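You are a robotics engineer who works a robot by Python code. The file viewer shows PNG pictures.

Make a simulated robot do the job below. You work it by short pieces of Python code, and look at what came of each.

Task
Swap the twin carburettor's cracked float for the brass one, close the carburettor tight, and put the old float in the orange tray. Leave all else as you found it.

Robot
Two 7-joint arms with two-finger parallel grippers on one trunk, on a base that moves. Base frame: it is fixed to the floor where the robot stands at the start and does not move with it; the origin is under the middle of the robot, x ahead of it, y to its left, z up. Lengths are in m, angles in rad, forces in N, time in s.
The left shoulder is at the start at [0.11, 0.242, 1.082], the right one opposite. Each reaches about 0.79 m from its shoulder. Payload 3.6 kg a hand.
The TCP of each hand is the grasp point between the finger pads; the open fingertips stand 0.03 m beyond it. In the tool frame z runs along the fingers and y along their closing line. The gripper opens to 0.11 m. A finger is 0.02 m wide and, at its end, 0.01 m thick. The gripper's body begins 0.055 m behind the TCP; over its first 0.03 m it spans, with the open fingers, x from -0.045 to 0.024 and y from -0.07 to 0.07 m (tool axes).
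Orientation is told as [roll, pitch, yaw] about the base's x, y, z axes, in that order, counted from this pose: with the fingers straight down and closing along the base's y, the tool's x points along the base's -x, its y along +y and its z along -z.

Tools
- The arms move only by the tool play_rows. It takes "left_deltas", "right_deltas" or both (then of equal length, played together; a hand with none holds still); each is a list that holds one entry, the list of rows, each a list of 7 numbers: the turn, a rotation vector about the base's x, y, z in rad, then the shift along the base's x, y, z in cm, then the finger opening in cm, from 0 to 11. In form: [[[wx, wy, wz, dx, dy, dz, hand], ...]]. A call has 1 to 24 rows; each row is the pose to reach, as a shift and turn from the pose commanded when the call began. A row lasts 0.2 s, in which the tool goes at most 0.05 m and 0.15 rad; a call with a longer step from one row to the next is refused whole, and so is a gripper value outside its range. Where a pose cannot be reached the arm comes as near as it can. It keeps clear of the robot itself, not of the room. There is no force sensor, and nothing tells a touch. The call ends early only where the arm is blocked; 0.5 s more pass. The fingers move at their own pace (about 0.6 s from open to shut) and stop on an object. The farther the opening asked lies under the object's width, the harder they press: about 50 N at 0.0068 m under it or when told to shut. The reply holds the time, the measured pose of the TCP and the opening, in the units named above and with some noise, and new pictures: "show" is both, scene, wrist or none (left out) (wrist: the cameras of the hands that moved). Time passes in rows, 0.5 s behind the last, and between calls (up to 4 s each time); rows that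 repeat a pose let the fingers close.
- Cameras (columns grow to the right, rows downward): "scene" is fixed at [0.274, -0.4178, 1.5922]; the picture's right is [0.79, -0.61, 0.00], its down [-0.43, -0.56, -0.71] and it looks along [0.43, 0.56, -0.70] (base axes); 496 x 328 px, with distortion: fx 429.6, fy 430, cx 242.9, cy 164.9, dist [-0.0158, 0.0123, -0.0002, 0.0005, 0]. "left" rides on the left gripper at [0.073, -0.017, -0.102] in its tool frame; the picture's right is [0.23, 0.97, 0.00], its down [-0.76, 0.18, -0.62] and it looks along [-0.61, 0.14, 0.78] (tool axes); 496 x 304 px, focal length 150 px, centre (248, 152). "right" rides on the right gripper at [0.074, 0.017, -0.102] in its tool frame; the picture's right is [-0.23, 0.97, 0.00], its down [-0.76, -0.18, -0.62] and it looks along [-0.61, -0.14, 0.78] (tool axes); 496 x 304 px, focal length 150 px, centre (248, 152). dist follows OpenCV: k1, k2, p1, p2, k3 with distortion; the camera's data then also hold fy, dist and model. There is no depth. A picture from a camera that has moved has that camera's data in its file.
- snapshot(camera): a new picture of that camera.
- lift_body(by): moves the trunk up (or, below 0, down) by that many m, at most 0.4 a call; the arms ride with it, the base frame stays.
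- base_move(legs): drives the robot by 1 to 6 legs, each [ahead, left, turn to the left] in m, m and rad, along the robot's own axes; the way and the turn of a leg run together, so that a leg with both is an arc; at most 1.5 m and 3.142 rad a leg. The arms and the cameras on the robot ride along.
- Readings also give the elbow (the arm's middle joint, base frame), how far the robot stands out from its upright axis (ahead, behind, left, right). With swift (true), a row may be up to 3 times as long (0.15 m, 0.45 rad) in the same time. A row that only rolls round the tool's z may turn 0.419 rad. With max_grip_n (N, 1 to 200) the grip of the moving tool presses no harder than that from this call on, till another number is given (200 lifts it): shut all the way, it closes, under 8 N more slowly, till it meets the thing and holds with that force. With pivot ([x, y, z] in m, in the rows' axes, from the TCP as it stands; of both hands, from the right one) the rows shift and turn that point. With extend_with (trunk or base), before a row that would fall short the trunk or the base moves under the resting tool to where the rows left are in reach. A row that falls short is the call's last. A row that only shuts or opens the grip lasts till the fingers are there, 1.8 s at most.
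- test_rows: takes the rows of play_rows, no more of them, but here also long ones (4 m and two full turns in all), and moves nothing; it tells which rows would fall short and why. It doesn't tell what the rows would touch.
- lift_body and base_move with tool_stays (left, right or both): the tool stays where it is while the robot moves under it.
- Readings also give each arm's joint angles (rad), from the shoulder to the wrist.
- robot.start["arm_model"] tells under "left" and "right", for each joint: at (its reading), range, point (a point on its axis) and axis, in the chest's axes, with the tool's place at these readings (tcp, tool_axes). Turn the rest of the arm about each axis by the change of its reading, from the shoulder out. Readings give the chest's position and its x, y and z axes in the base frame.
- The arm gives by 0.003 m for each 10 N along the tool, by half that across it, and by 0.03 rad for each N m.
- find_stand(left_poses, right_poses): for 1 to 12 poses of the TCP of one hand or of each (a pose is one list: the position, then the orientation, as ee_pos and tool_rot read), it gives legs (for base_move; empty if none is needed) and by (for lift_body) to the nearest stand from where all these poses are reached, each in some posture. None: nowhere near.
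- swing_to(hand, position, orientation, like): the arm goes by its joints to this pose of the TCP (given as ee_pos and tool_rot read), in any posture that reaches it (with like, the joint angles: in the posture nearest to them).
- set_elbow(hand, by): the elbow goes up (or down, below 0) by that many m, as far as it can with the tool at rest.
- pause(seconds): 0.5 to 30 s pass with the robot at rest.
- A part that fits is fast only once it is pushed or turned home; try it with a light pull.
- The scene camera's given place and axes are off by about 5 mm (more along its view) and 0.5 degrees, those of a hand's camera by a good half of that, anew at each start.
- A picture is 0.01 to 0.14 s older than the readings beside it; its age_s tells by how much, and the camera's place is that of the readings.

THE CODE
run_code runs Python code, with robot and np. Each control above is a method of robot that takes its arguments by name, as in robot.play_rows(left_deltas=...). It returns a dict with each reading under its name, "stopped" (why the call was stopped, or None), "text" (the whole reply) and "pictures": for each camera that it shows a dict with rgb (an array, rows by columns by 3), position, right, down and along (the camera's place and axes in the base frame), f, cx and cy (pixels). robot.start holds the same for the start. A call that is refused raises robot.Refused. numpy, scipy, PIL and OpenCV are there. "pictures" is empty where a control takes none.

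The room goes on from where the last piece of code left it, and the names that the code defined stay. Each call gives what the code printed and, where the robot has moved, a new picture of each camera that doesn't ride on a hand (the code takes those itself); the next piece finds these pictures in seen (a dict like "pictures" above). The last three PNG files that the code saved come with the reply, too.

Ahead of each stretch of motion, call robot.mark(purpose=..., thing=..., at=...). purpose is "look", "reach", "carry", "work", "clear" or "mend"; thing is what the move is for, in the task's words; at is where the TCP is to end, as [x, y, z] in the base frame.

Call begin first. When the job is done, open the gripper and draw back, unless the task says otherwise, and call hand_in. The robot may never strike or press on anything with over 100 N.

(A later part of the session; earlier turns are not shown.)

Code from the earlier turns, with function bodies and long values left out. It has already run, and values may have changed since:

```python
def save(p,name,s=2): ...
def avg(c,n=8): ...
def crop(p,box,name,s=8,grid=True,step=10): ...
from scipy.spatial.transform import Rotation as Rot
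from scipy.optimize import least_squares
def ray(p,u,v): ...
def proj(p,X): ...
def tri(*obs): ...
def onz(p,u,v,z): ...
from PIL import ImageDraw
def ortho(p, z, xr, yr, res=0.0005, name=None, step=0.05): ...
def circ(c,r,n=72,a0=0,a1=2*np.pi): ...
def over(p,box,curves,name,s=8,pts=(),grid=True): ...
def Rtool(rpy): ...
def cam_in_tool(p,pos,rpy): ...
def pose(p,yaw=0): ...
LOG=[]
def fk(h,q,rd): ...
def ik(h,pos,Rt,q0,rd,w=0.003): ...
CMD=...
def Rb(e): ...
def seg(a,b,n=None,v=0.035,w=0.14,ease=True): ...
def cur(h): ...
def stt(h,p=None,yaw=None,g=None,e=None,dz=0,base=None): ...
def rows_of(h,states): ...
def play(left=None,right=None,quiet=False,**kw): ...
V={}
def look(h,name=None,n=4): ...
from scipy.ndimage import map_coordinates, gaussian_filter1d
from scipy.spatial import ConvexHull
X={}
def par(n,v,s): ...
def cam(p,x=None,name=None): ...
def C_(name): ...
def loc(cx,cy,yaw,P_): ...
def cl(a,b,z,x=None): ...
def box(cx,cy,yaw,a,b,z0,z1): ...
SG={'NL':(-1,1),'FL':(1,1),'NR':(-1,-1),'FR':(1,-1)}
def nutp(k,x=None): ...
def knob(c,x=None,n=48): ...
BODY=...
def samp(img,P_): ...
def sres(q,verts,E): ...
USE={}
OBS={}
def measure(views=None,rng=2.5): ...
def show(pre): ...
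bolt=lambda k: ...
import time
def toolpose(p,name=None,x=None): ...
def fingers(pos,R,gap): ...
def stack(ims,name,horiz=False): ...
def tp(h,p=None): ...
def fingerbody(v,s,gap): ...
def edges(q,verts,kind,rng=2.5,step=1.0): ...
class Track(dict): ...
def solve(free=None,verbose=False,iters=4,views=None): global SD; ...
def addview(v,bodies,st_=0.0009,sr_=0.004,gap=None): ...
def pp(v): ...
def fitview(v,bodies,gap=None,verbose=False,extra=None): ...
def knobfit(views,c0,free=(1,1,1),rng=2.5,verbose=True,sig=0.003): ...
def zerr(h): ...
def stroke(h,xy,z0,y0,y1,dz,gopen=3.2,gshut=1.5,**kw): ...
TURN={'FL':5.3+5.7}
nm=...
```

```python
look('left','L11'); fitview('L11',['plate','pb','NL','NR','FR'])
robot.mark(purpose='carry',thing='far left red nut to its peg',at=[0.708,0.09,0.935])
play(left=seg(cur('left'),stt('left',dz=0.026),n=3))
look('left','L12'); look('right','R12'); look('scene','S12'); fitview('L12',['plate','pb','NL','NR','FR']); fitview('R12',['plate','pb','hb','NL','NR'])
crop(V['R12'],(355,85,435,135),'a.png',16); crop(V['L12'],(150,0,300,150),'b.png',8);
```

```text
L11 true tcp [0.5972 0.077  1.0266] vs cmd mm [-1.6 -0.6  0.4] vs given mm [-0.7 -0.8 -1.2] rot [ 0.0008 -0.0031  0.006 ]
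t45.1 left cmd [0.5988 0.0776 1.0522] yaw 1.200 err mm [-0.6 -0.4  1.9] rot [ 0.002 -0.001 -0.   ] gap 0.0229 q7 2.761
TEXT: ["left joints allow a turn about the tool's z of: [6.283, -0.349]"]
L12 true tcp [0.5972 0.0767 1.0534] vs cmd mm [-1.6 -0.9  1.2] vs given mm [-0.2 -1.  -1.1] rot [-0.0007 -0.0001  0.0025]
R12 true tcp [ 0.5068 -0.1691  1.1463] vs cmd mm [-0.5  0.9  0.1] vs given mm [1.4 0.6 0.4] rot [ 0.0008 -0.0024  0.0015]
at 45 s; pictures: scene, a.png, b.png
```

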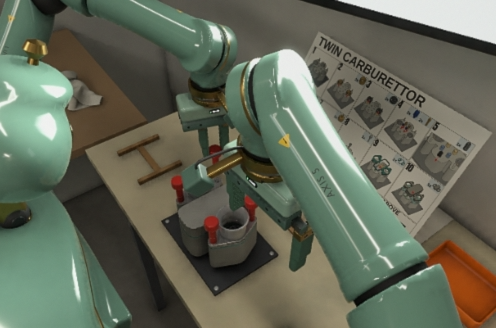

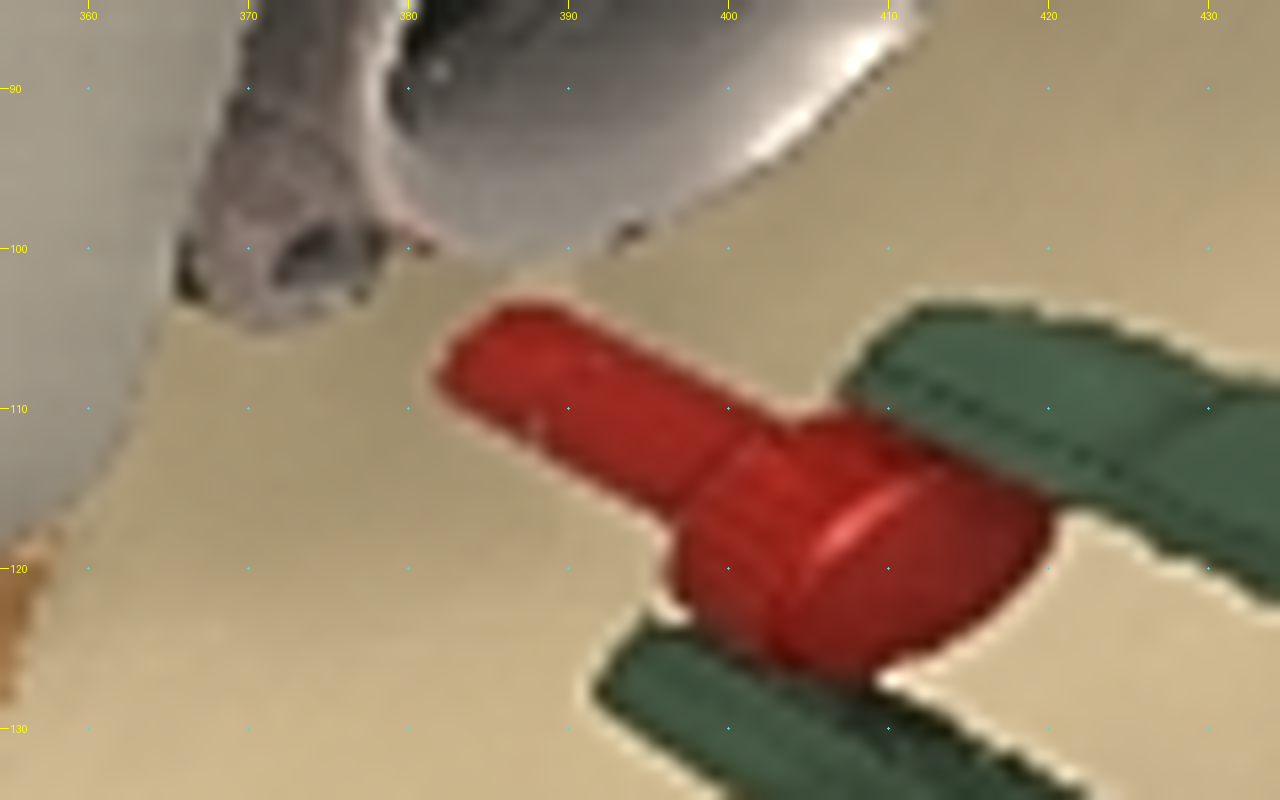

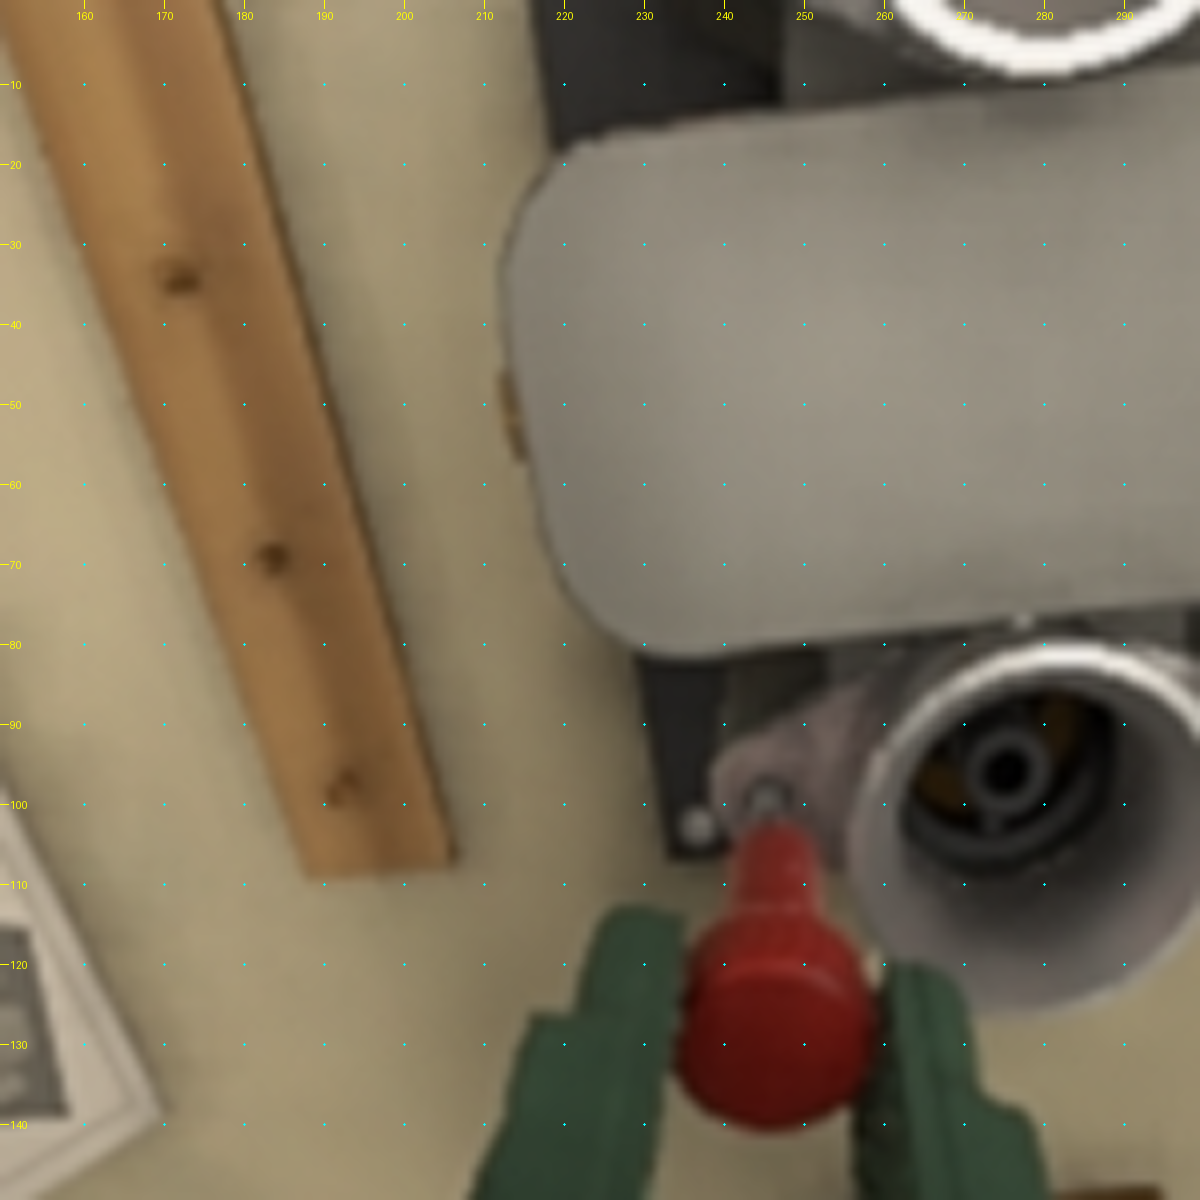

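```python
NS=dict(rs=0.006,L=0.058)
def nutverts(z):
    # z: top x,y,z, bottom dx,dy (lean), rs, L
    c=np.array(z[:3]); rs,Ln=z[5],z[6]; a=np.array([-z[3],-z[4],Ln]); a/=np.linalg.norm(a)
    ax=np.cross([0,0,1],a); R=Rot.from_rotvec(ax).as_matrix()
    K=knob([0,0,0])@R.T+c
    Sh=np.vstack([circ([0,0,-0.008],rs,32),circ([0,0,-Ln+0.0005],rs,32),circ([0,0,-Ln],rs-0.0005,32)])@R.T+c
    return K,Sh
def nutfit(views,c0,lean=(0,0),fitsize=False,sl=0.002,verbose=True,sz=0.003,rng0=3):
    z0=np.r_[c0,lean,NS['rs'],NS['L']]; sg=np.array([.003,.003,sz,sl,sl]+([.001,.006] if fitsize else [1e-5,1e-5])); z=z0.copy()
    for it in range(4):
        K,Sh=nutverts(z); Es=[]
        for v in views:
            q=C_(v)
            for j,W in enumerate((K,Sh)):
                E=edges(q,W,'red',rng0 if it==0 else 2,step=0.7)
                if E is None: continue
                other=(Sh,K)[j]; uv=proj(q,other); hull=ConvexHull(uv).equations
                d=(E[:,:2]@hull[:,:2].T+hull[:,2]).max(1); E=E[d>1.0]
                if len(E): Es.append((q,j,E))
        def f(y):
            W=nutverts(z0+y*sg); return np.concatenate([sres(q,W[j],E)/0.3*min(1,np.sqrt(16/len(E))) for q,j,E in Es]+[y])
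        r=least_squares(f,(z-z0)/sg,loss='soft_l1'); z=z0+r.x*sg
    bot=z[:3]+[z[3],z[4],-z[6]]
    if verbose: print('nut',views,'top',z[:3].round(4),'bottom',bot.round(4),'lean mm',(z[3:5]*1000).round(1),'rs,L',z[5:].round(4),[len(e[2]) for e in Es])
    return z,bot
def nutcurves(z):
    K,Sh=nutverts(z); return [K[48:96],K[96:144],Sh[32:64]]
z,bot=nutfit(['L12','R12'],[0.598,0.077,1.0345],fitsize=True)
for v,k in [('R1','NL'),('R1','FL'),('L0','FR'),('S1','NR')]: nutfit([v],nutp(k),fitsize=True,sl=1e-5,sz=1e-5)
a=over(C_('R12'),(355,85,435,135),nutcurves(z),None,10); b=over(C_('L12'),(220,90,275,145),nutcurves(z),None,12); stack([a,b],'a.png',True)
def peg(i,x=None,z=0): x=x or X; return loc(x['pb_x'],x['pb_y'],x['pb_yaw'],[0,0.075-0.05*i,x['zt']+x['pb_h']+z])
pc=lambda h=0.013,r=0.002:[c for i in range(4) for c in(circ(peg(i),r,16),circ(peg(i,z=h),r,16))]
stack([over(C_('S0'),(240,168,318,242),pc(),None,10),over(C_('L12'),(160,25,210,112),pc(),None,9)],'b.png',True)
stack([over(C_('L1'),(90,55,210,112),pc(),None,12),over(C_('L7'),(118,45,225,135),pc(),None,8)],'c.png');
```

```text
nut ['L12', 'R12'] top [0.5976 0.0774 1.035 ] bottom [0.5975 0.0771 0.9792] lean mm [-0.1 -0.3] rs,L [0.0063 0.0558] [79, 39, 40, 59]
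nut ['R1'] top [0.5151 0.0819 1.0018] bottom [0.5151 0.0819 0.945 ] lean mm [-0.  0.] rs,L [0.0059 0.0568] [89, 59]
nut ['R1'] top [0.5989 0.0774 1.0018] bottom [0.5989 0.0774 0.9449] lean mm [ 0. -0.] rs,L [0.0054 0.0569] [68, 47]
nut ['L0'] top [ 0.5928 -0.0371  1.0018] bottom [ 0.5928 -0.0371  0.9465] lean mm [0. 0.] rs,L [0.0055 0.0553] [107, 48]
nut ['S1'] top [ 0.5093 -0.0332  1.0018] bottom [ 0.5093 -0.0332  0.9452] lean mm [-0.  0.] rs,L [0.0061 0.0566] [56, 38]
at 45 s; pictures: a.png, b.png, c.png
```

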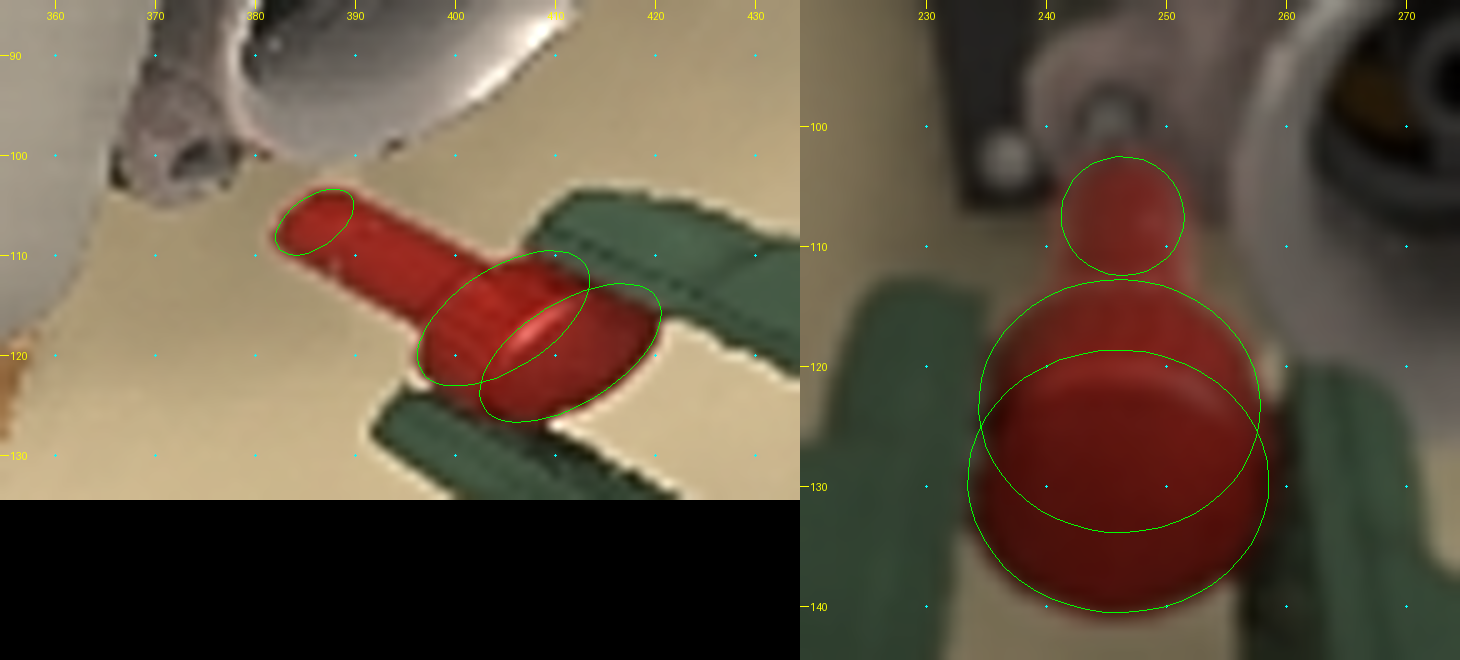

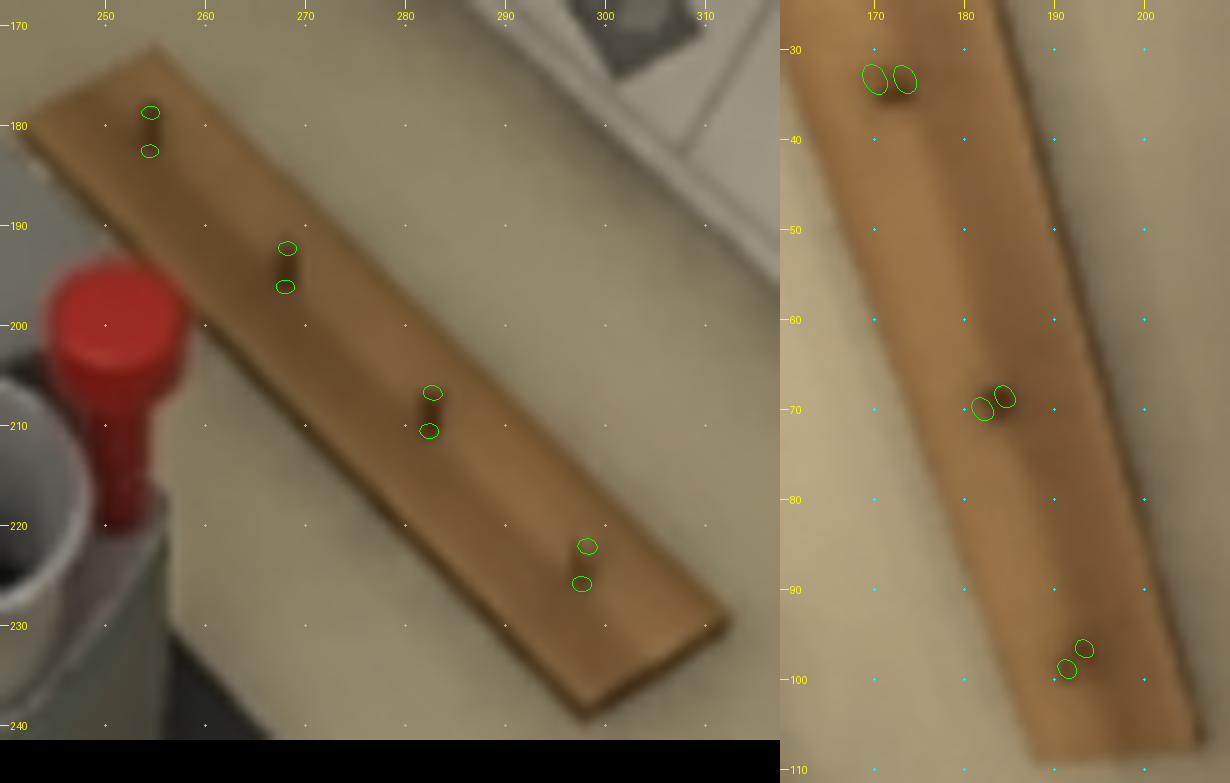

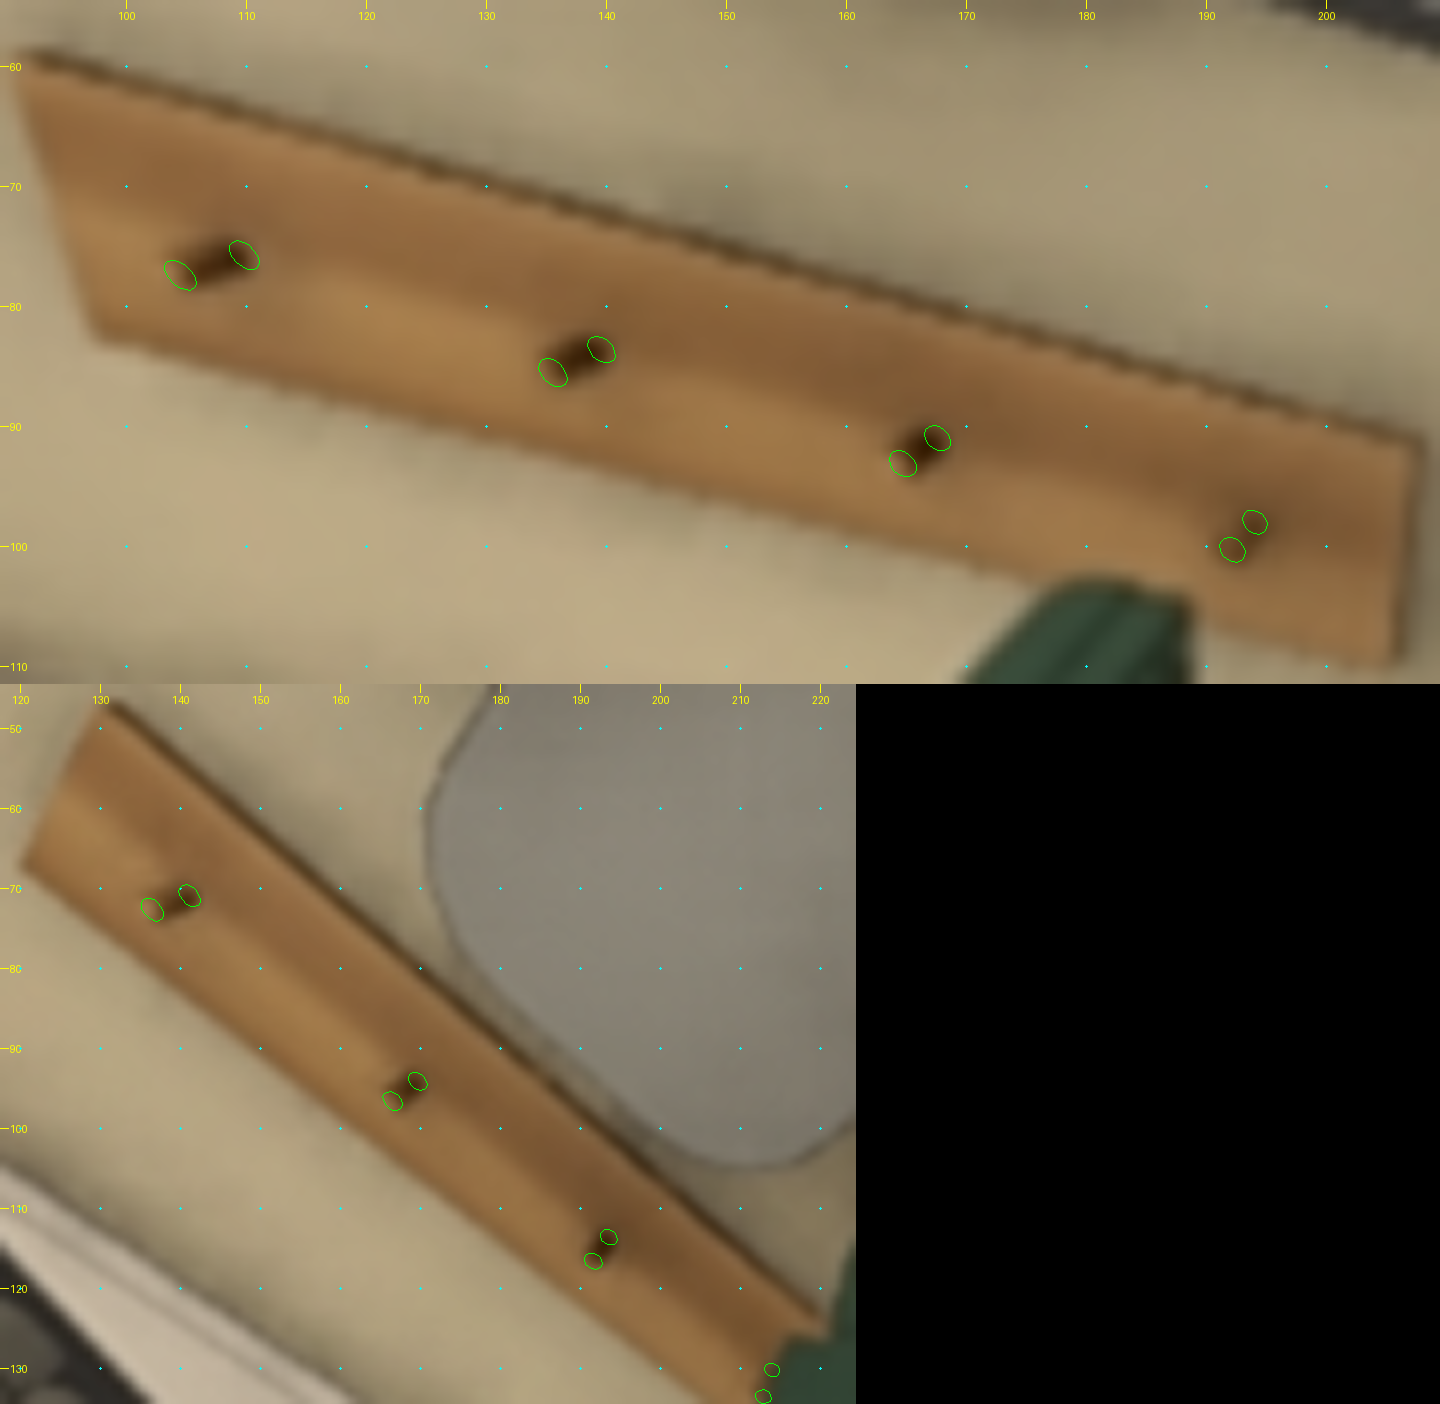

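```python
isred=lambda c:c[0]>1.75*c[1] and c[0]>35
istable=lambda c:c[0]>70 and 1.02<c[0]/max(c[1],1)<1.22 and 1.12<c[1]/max(c[2],1)<1.5
isgreen=lambda c:c[1]>1.12*c[0]+1 and c[1]>c[2]
def edges(q,verts,kind,rng=2.5,step=1.0):
    if ((verts-q['position'])@q['along']).min()<0.02: return None
    uv=proj(q,verts); hv=ConvexHull(uv).vertices; hv=np.r_[hv,hv[:1]]; H=uv[hv]
    L=np.r_[0,np.cumsum(np.linalg.norm(np.diff(H,axis=0),axis=1))]
    if L[-1]>6000: return None
    s=np.arange(0,L[-1],step); i=np.searchsorted(L,s,side='right')-1
    d=(H[i+1]-H[i])/(L[i+1]-L[i])[:,None]; P_=H[i]+d*(s-L[i])[:,None]; N=np.stack([d[:,1],-d[:,0]],1)
    h,w=q['rgb'].shape[:2]; ok=(P_[:,0]>4)&(P_[:,0]<w-5)&(P_[:,1]>4)&(P_[:,1]<h-5)
    if len(verts)<=8: ok&=(s-L[i]>2)&(L[i+1]-s>2)
    P_=P_[ok];N=N[ok];i=i[ok]
    if len(P_)<5: return None
    t=np.arange(-rng-3,rng+3.01,0.25); col=samp(q['rgb'],P_[:,None]+t[None,:,None]*N[:,None])
    R_,G_,B_=col[...,0],col[...,1],col[...,2]; Y=(R_+G_+B_)/3
    F={'red':R_-G_,'dark':-Y,'wood':-(G_+B_)/2,'bright':Y,'brass':R_-B_,'any':None,'finger':-R_,'hole':-Y}[kind]
    if F is None: g=np.linalg.norm(gaussian_filter1d(col,2,axis=1,order=1),axis=-1)
    else: g=-gaussian_filter1d(F,2,axis=1,order=1)
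    out=[]
    for j in range(len(P_)):
        k=12+np.argmax(g[j,12:-12])
        if k in(12,len(t)-13): continue
        a=col[j,k-9];b=col[j,k+9]
        if kind=='red' and not(isred(a) and b[0]<1.75*b[1]+3 and not isgreen(b)): continue
        if kind=='dark' and not(a.max()<100 and a.max()-a.min()<14 and not isgreen(a) and istable(b)): continue
        if kind=='wood' and not(a[0]>1.22*a[1] and a[0]<1.7*a[1] and istable(b)): continue
        if kind=='finger' and not(isgreen(a) and istable(b)): continue
        if kind in('any','bright','brass','hole') and (isgreen(a) or isgreen(b)): continue
        if g[j,k]<1.0: continue
        wv=np.clip(g[j,k-5:k+6]-0.4*g[j,k],0,None); tt=(wv*t[k-5:k+6]).sum()/wv.sum()
        out.append(np.r_[P_[j]+tt*N[j],N[j],hv[i[j]],hv[i[j]+1]])
    return np.array(out) if len(out)>=6 else None
def sres(q,verts,E):
    uv=proj(q,verts); a=uv[E[:,4].astype(int)]; d=uv[E[:,5].astype(int)]-a; d=d/np.linalg.norm(d,axis=1)[:,None]
    return (E[:,0]-a[:,0])*d[:,1]-(E[:,1]-a[:,1])*d[:,0]
NS.update(rs=0.0061,L=0.056)
for v in [v for v in USE if v.startswith('R10') or v in('R8','R9','L8','R7')]:
    USE.pop(v)
OBS.clear()
t=time.time()
for it in range(3): measure(rng=2); solve(verbose=it==2,iters=3)
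show(lambda n:'.' not in n); show(lambda n:n.split('.')[0] in('left','right')); print(time.time()-t)
for v in ['L0','L1','L2','L3','L6','L7','L11','L12','R0','R1','R3','R12']: pp(v)
print({k:nutp(k).round(4) for k in SG},[peg(i).round(4) for i in range(4)])
z,bot=nutfit(['L12','R12'],[0.598,0.077,1.0345]); nutfit(['L12'],[0.598,0.077,1.0345],sz=0.0005);
```

```text
L0 plate 258 -0.03/0.08 | L0 pb 64 0.12/0.14 | L0 NL 78 0.44/0.45 | L0 FR 81 -0.45/0.46 | L0 NR 61 -0.02/0.23 | L0 fgL0-1 32 -0.07/0.10 | L0 fgL01 68 0.01/0.08 | R0 plate 143 -0.00/0.11 | R0 pb 36 0.05/0.08 | R0 hb 138 -0.01/0.13 | R0 NL 45 -0.07/0.13 | R0 fgR0-1 47 0.17/0.23 | R0 fgR01 22 0.04/0.08 | S0 pb 167 0.00/0.07 | S0 FL 39 -0.23/0.23 | S0 FR 42 -0.04/0.05 | L1 plate 116 0.02/0.09 | L1 pb 249 -0.04/0.09 | L1 FL 93 0.18/0.20 | L1 fgL1-1 61 -0.07/0.14 | L1 fgL11 73 0.06/0.10 | R1 plate 185 -0.03/0.11 | R1 pb 56 0.05/0.09 | R1 hb 198 0.01/0.18 | R1 NL 68 -0.01/0.07 | R1 NR 55 0.03/0.10 | R1 FL 51 -0.05/0.06 | R1 fgR1-1 63 0.09/0.16 | R1 fgR11 47 0.01/0.04 | S1 plate 205 0.09/0.10 | S1 NR 44 -0.02/0.03 | S1 NL 31 -0.03/0.05 | L2 plate 136 -0.08/0.13 | L2 pb 199 0.10/0.20 | L2 FL 53 0.00/0.22 | L3 pb 196 0.01/0.13 | L3 FL 71 -0.22/0.24 | L3 NL 67 0.03/0.21 | L3 NR 50 0.04/0.11 | L3 plate 65 0.01/0.13 | L3 fgL3-1 49 -0.01/0.13 | L3 fgL31 22 -0.12/0.12 | R3 plate 187 -0.02/0.11 | R3 pb 56 0.04/0.09 | R3 hb 198 0.02/0.14 | R3 NL 68 -0.01/0.08 | R3 NR 54 0.07/0.16 | R3 FL 49 -0.26/0.26 | L6 pb 201 0.03/0.17 | L6 FL 71 -0.22/0.25 | L6 NL 73 0.06/0.27 | L6 NR 51 -0.02/0.05 | L6 plate 66 -0.03/0.11 | L6 fgL6-1 46 0.34/0.36 | L6 fgL61 13 -0.06/0.11 | L7 plate 59 -0.07/0.09 | L7 pb 249 -0.04/0.08 | L7 NL 116 0.01/0.05 | L7 FR 81 0.00/0.04 | L11 plate 43 0.02/0.10 | L11 pb 245 -0.09/0.13 | L11 NL 79 0.05/0.17 | L12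 plate 59 0.08/0.11 | L12 pb 232 -0.05/0.12 | L12 NL 63 -0.01/0.21 | R12 plate 189 -0.03/0.11 | R12 pb 56 0.01/0.09 | R12 hb 198 0.00/0.16 | R12 NL 69 -0.00/0.05 | R12 NR 55 0.04/0.12 | 
cx 0.5542±0.0003, cy 0.0225±0.0003, yaw -0.0485±0.0014, zt 0.8501±0.0010, pl_a 0.0749±0.0002, pl_b 0.1047±0.0003, pl_h 0.0041±0.0006, na 0.0419±0.0001, nb 0.0576±0.0001, nz 1.0017±0.0007, kr 0.0119±0.0000, kh 0.0146±0.0001, pb_x 0.7043±0.0005, pb_y 0.0155±0.0004, pb_yaw -0.0459±0.0018, pb_a 0.0210±0.0001, pb_b 0.1010±0.0003, pb_h 0.0048±0.0006, hb_x 0.4915±0.0006, hb_y -0.2859±0.0010, hb_yaw -0.0494±0.0028, hb_a 0.0430±0.0004, hb_b 0.0825±0.0006, hb_h 0.0098±0.0019, bo_a 0.0651±0.0002, bo_b 0.0948±0.0003, bo_h 0.0059±0.0006, fd 0.0007±0.0001, fz 0.0300±0.0004, fw 0.0110±0.0001
left.r0 0.0007±0.0017, left.t0 0.0011±0.0002, left.r1 0.0015±0.0013, left.t1 0.0044±0.0004, left.r2 0.0003±0.0012, left.t2 0.0008±0.0004, left.f -0.0006±0.0013, left.cx -0.3049±0.1716, left.cy -0.5715±0.2172, right.r0 0.0035±0.0021, right.t0 0.0007±0.0004, right.r1 0.0054±0.0022, right.t1 0.0004±0.0004, right.r2 0.0062±0.0014, right.t2 0.0007±0.0005, right.f -0.0006±0.0015, right.cx -0.7625±0.2231, right.cy -0.3905±0.2183
4.996650695800781
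L0 true tcp [0.5217 0.1857 1.0516] vs cmd mm  vs given mm [-1.   0.4  1.2] rot [ 0.0008  0.0012 -0.0016]
L1 true tcp [0.654  0.1854 1.05  ] vs cmd mm [-1.2  0.5 -0.3] vs given mm [-1.5  0.2 -0.7] rot [ 0.0017 -0.0005 -0.0002]
L2 true tcp [0.6259 0.1257 1.0604] vs cmd mm [0.9 0.7 0.4] vs given mm [ 1.3  1.1 -0.2] rot [ 0.0064 -0.0008 -0.0032]
L3 true tcp [0.596  0.0731 1.0366] vs cmd mm [-0.8 -0.9  0.6] vs given mm [ 1.4 -0.4 -0.7] rot [0.0015 0.0003 0.0039]
L6 true tcp [0.599  0.0773 1.0203] vs cmd mm [-0.2  0.1  1.8] vs given mm [ 0.1 -0.4 -0.1] rot [-0.0054 -0.0039  0.0048]
L7 true tcp [0.5974 0.0776 1.02  ] vs cmd mm [-1.8  0.1  0.3] vs given mm [-0.5 -0.2  0.6] rot [ 0.0001 -0.0029  0.0012]
L11 true tcp [0.5973 0.0768 1.027 ] vs cmd mm [-1.5 -0.8  0.8] vs given mm [-0.6 -1.  -0.8] rot [ 0.0018 -0.0036  0.0029]
L12 true tcp [0.5972 0.0764 1.0537] vs cmd mm [-1.6 -1.2  1.5] vs given mm [-0.3 -1.4 -0.8] rot [ 0.0002 -0.0015 -0.0022]
R0 true tcp [ 0.3745 -0.1698  1.1476] vs cmd mm  vs given mm [-0.2  0.1  0.2] rot [-0.0002 -0.0006 -0.0004]
R1 true tcp [ 0.5082 -0.1693  1.1461] vs cmd mm [ 0.9  0.7 -0.1] vs given mm [ 1.   0.5 -0.1] rot [-0.0008  0.      0.0018]
R3 true tcp [ 0.5068 -0.1694  1.1465] vs cmd mm [-0.5  0.6  0.3] vs given mm [-0.2 -0.2 -0.1] rot [-0.0004 -0.001   0.0019]
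R12 true tcp [ 0.5067 -0.1691  1.1463] vs cmd mm [-0.6  0.9  0.1] vs given mm [1.4 0.6 0.4] rot [-0.0012 -0.001   0.0018]
{'NL': array([0.5152, 0.0822, 1.0017]), 'FL': array([0.5988, 0.0781, 1.0017]), 'NR': array([ 0.5096, -0.033 ,  1.0017]), 'FR': array([ 0.5932, -0.0371,  1.0017])} [array([0.7077, 0.0904, 0.8548]), array([0.7054, 0.0405, 0.8548]), array([ 0.7032, -0.0095,  0.8548]), array([ 0.7009, -0.0594,  0.8548])]
nut ['L12', 'R12'] top [0.5976 0.0775 1.0351] bottom [0.5973 0.077  0.9791] lean mm [-0.2 -0.5] rs,L [0.0061 0.056 ] [78, 39, 41, 60]
nut ['L12'] top [0.5976 0.0776 1.0349] bottom [0.5976 0.0768 0.9789] lean mm [-0.  -0.8] rs,L [0.0061 0.056 ] [81, 40]
at 45 s; pictures: none, as the robot has not moved
```

```python
from scipy.special import comb
def bez(h,ctrl,yaw=None,g=None,e=None,v=0.035,w=0.14,start=None,n=None,rot=(0,1),gr=(0,1)):
    a=start if start is not None else cur(h); Pn=np.array([a[0]]+[np.array(c,float) for c in ctrl]); m=len(Pn)-1
    t=np.linspace(0,1,400); B=sum(comb(m,i)*((1-t)**(m-i)*t**i)[:,None]*Pn[i] for i in range(m+1))
    L=np.r_[0,np.cumsum(np.linalg.norm(np.diff(B,axis=0),axis=1))]
    E=np.array(a[1] if e is None else e,float)
    if yaw is not None: E[2]=yaw
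    G=a[2] if g is None else g
    if n is None: n=max(2,int(np.ceil(1.3*max(L[-1]/v,np.linalg.norm(E-a[1])/w/(rot[1]-rot[0])))))
    s=np.arange(1,n+1)/n; s=s-0.3*np.sin(2*np.pi*s)/(2*np.pi)
    fr=lambda x,r:np.clip((x-r[0])/(r[1]-r[0]),0,1)
    return [(np.array([np.interp(x*L[-1],L,B[:,k]) for k in range(3)]),a[1]+(E-a[1])*fr(x,rot),a[2]+(G-a[2])*fr(x,gr)) for x in s]
_play=play
def quiet_text(): pass
tgt=peg(0)+[0.0005,0,0.012+0.005+0.0746]
play(left=bez('left',[[tgt[0],tgt[1],1.055],[tgt[0],tgt[1],1.0],tgt],yaw=-1.5,w=0.33),swift=True)
look('left','L13'); look('right','R13'); look('scene','S13'); pos,R=fitview('L13',['plate','pb','NL','NR','FR'],verbose=True); fitview('R13',['plate','pb','hb','NL','NR'])
z,bot=nutfit(['L13'],pos+[0,0,-0.0186],sz=0.0005); print('peg-bot',((peg(0)-bot)*1000).round(1))
stack([over(C_('L13'),(215,75,280,145),nutcurves(z)+pc(0.012),None,12),over(C_('R13'),(335,110,395,170),nutcurves(z)+pc(0.012),None,12)],'a.png',True); save(V['L13'],'b.png',2)
```

```text
t47.8 left cmd [0.7082 0.0904 0.9464] yaw -1.500 err mm [-0.6  1.4 -0.8] rot [-0.001 -0.002  0.001] gap 0.0229 q7 0.288
TEXT: ["left joints allow a turn about the tool's z of: [3.665, -3.316]"]
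L13 plate 156 -0.07/0.13 | L13 pb 87 -0.14/0.46 | 
L13 true tcp [0.7074 0.0916 0.9464] vs cmd mm [-0.8  1.2 -0. ] vs given mm [-0.4  0.  -1.6] rot [-0.0038 -0.0015  0.0032]
R13 true tcp [ 0.5068 -0.1689  1.1465] vs cmd mm [-0.5  1.1  0.3] vs given mm [1.5 0.5 0.3] rot [-0.0011 -0.0011  0.0018]
nut ['L13'] top [0.7075 0.0899 0.9278] bottom [0.7068 0.0906 0.8718] lean mm [-0.7  0.7] rs,L [0.0061 0.056 ] [59, 39]
peg-bot [  0.9  -0.1 -17. ]
at 48 s; pictures: scene, a.png, b.png
```

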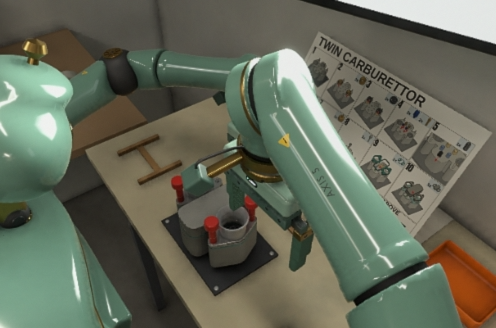

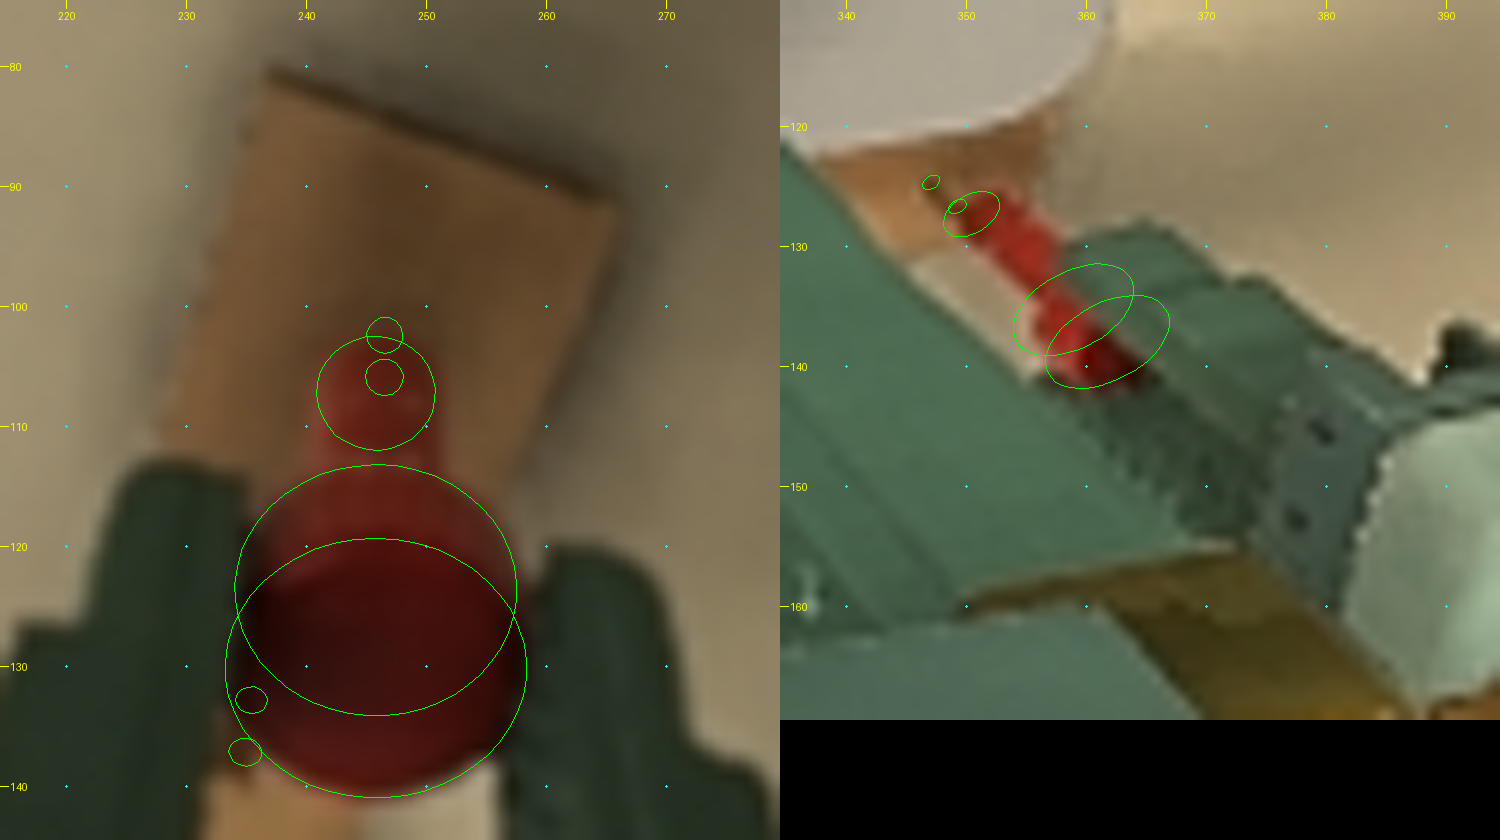

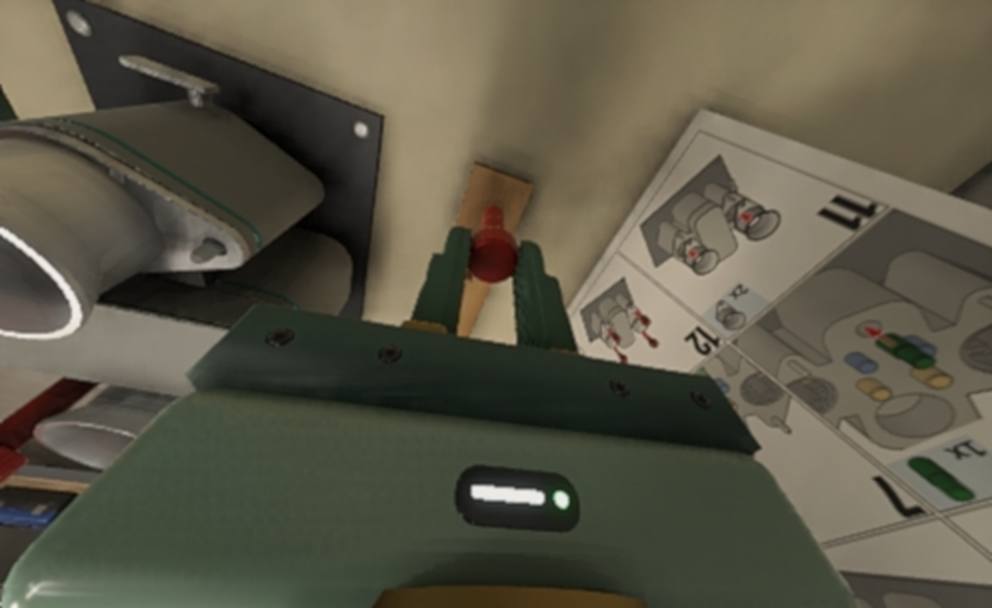

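```python
def boxcurves(W):
    return [W[[0,2,6,4,0]],W[[1,3,7,5,1]]]
def overE(v,box,curves,s,bodies=()):
    im=over(C_(v),box,curves,None,s); d=ImageDraw.Draw(im)
    for b in bodies:
        if (v,b) in OBS:
            for e in OBS[v,b]:
                u,w=(e[:2]-box[:2]+0.5)*s; d.ellipse([u-1.5,w-1.5,u+1.5,w+1.5],fill=(255,255,0))
    return im
W=BODY['pb'][0](X)
z2,bot2=nutfit(['L13','R13'],pos+[0,0,-0.0186],sz=0.0005)
stack([overE('L13',(215,70,280,175),boxcurves(W)+pc(0.012),9,['pb']),overE('R13',(338,115,368,145),boxcurves(W)+pc(0.012)+nutcurves(z2)+nutcurves(z),28,['pb'])],'a.png',True)
crop(V['L13'],(0,0,200,200),'b.png',6);
```

```text
nut ['L13', 'R13'] top [0.7062 0.0923 0.9318] bottom [0.7064 0.0921 0.8758] lean mm [ 0.2 -0.2] rs,L [0.0061 0.056 ] [60, 38, 7, 31]
at 48 s; pictures: a.png, b.png
```

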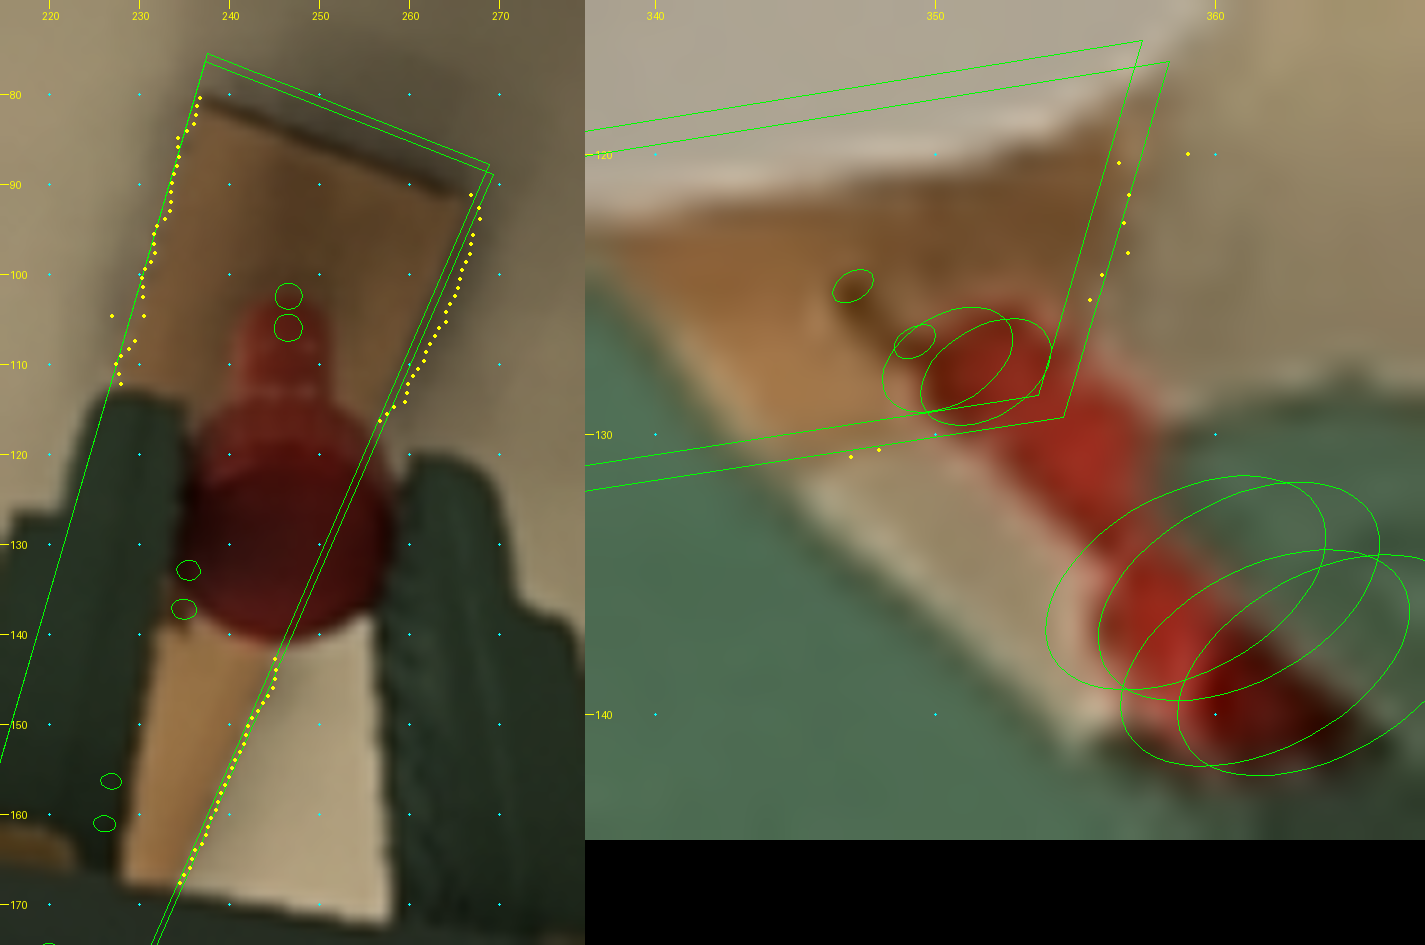

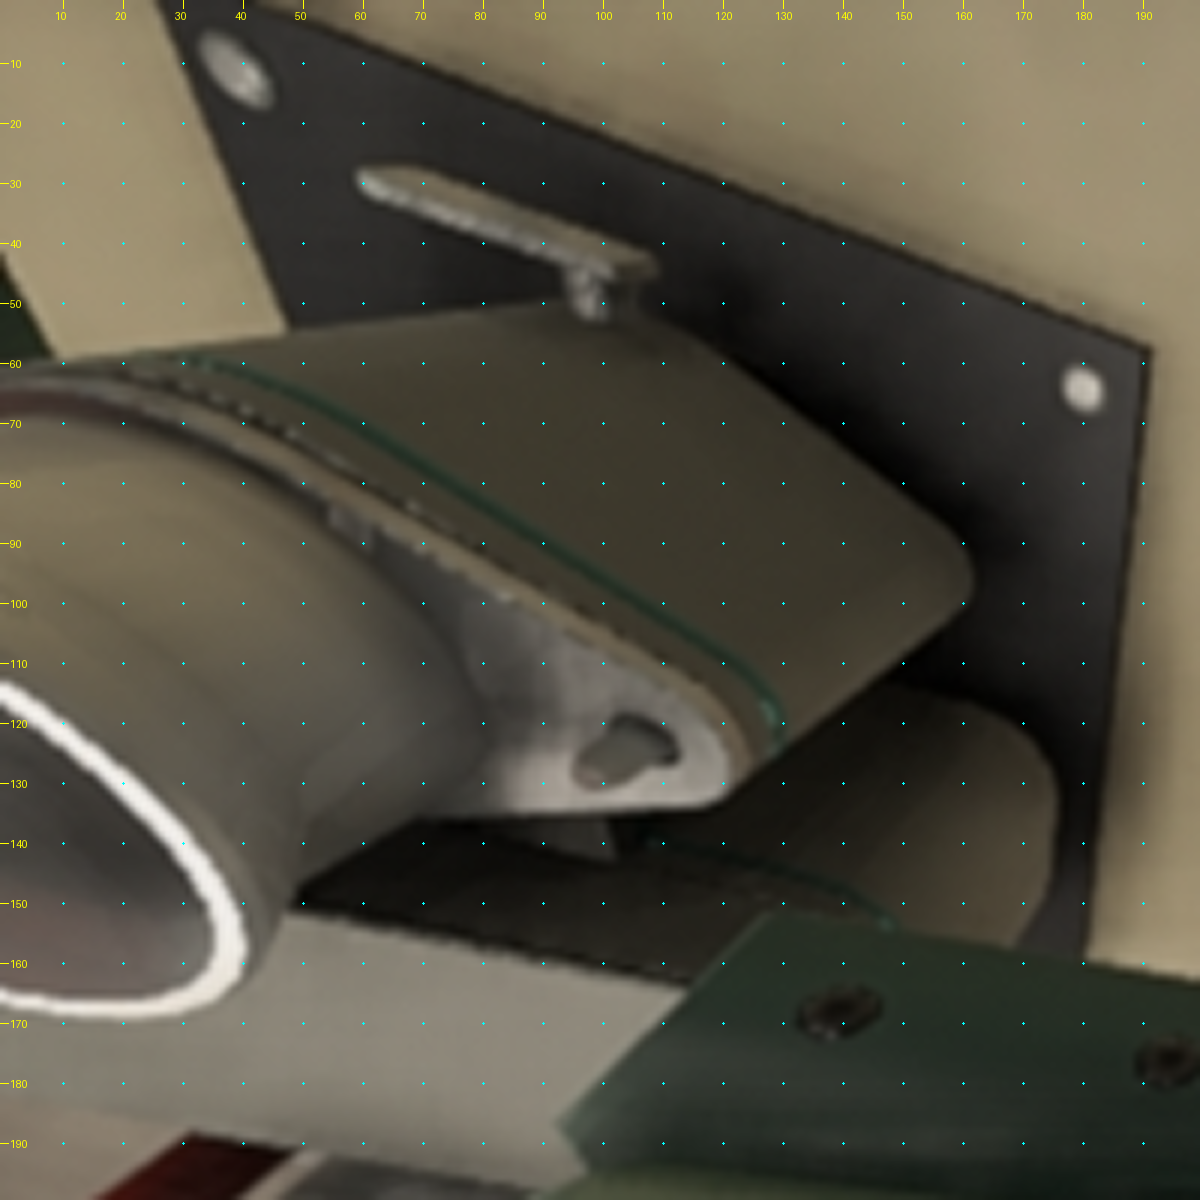

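```python
p=look('left','L14'); print(p['age_s'],V['L13']['age_s'],p['position'],V['L13']['position'],np.abs(p['rgb'].astype(float)-V['L13']['rgb']).mean())
V['L14']['cam']='left'
bo=[circ(bolt(k)(X),0.004,16) for k in SG]
a=overE('L13',(0,0,300,180),boxcurves(W)+boxcurves(BODY['plate'][0](X))+bo+pc(0.012),5,['pb','plate']); a.save('a.png')
b=overE('L14',(0,0,300,180),boxcurves(W)+boxcurves(BODY['plate'][0](X))+bo+pc(0.012),5,['pb','plate']); b.save('b.png')
show(lambda n:n.startswith('L13'))
```

```text
0.03 0.03 [0.6851 0.164  1.05  ] [0.6851 0.164  1.05  ] 4.142720713073005
L13.t0 -0.0004±0.0004, L13.r0 -0.0004±0.0032, L13.t1 0.0000±0.0009, L13.r1 0.0011±0.0019, L13.t2 -0.0016±0.0005, L13.r2 0.0025±0.0019
at 48 s; pictures: a.png, b.png
```

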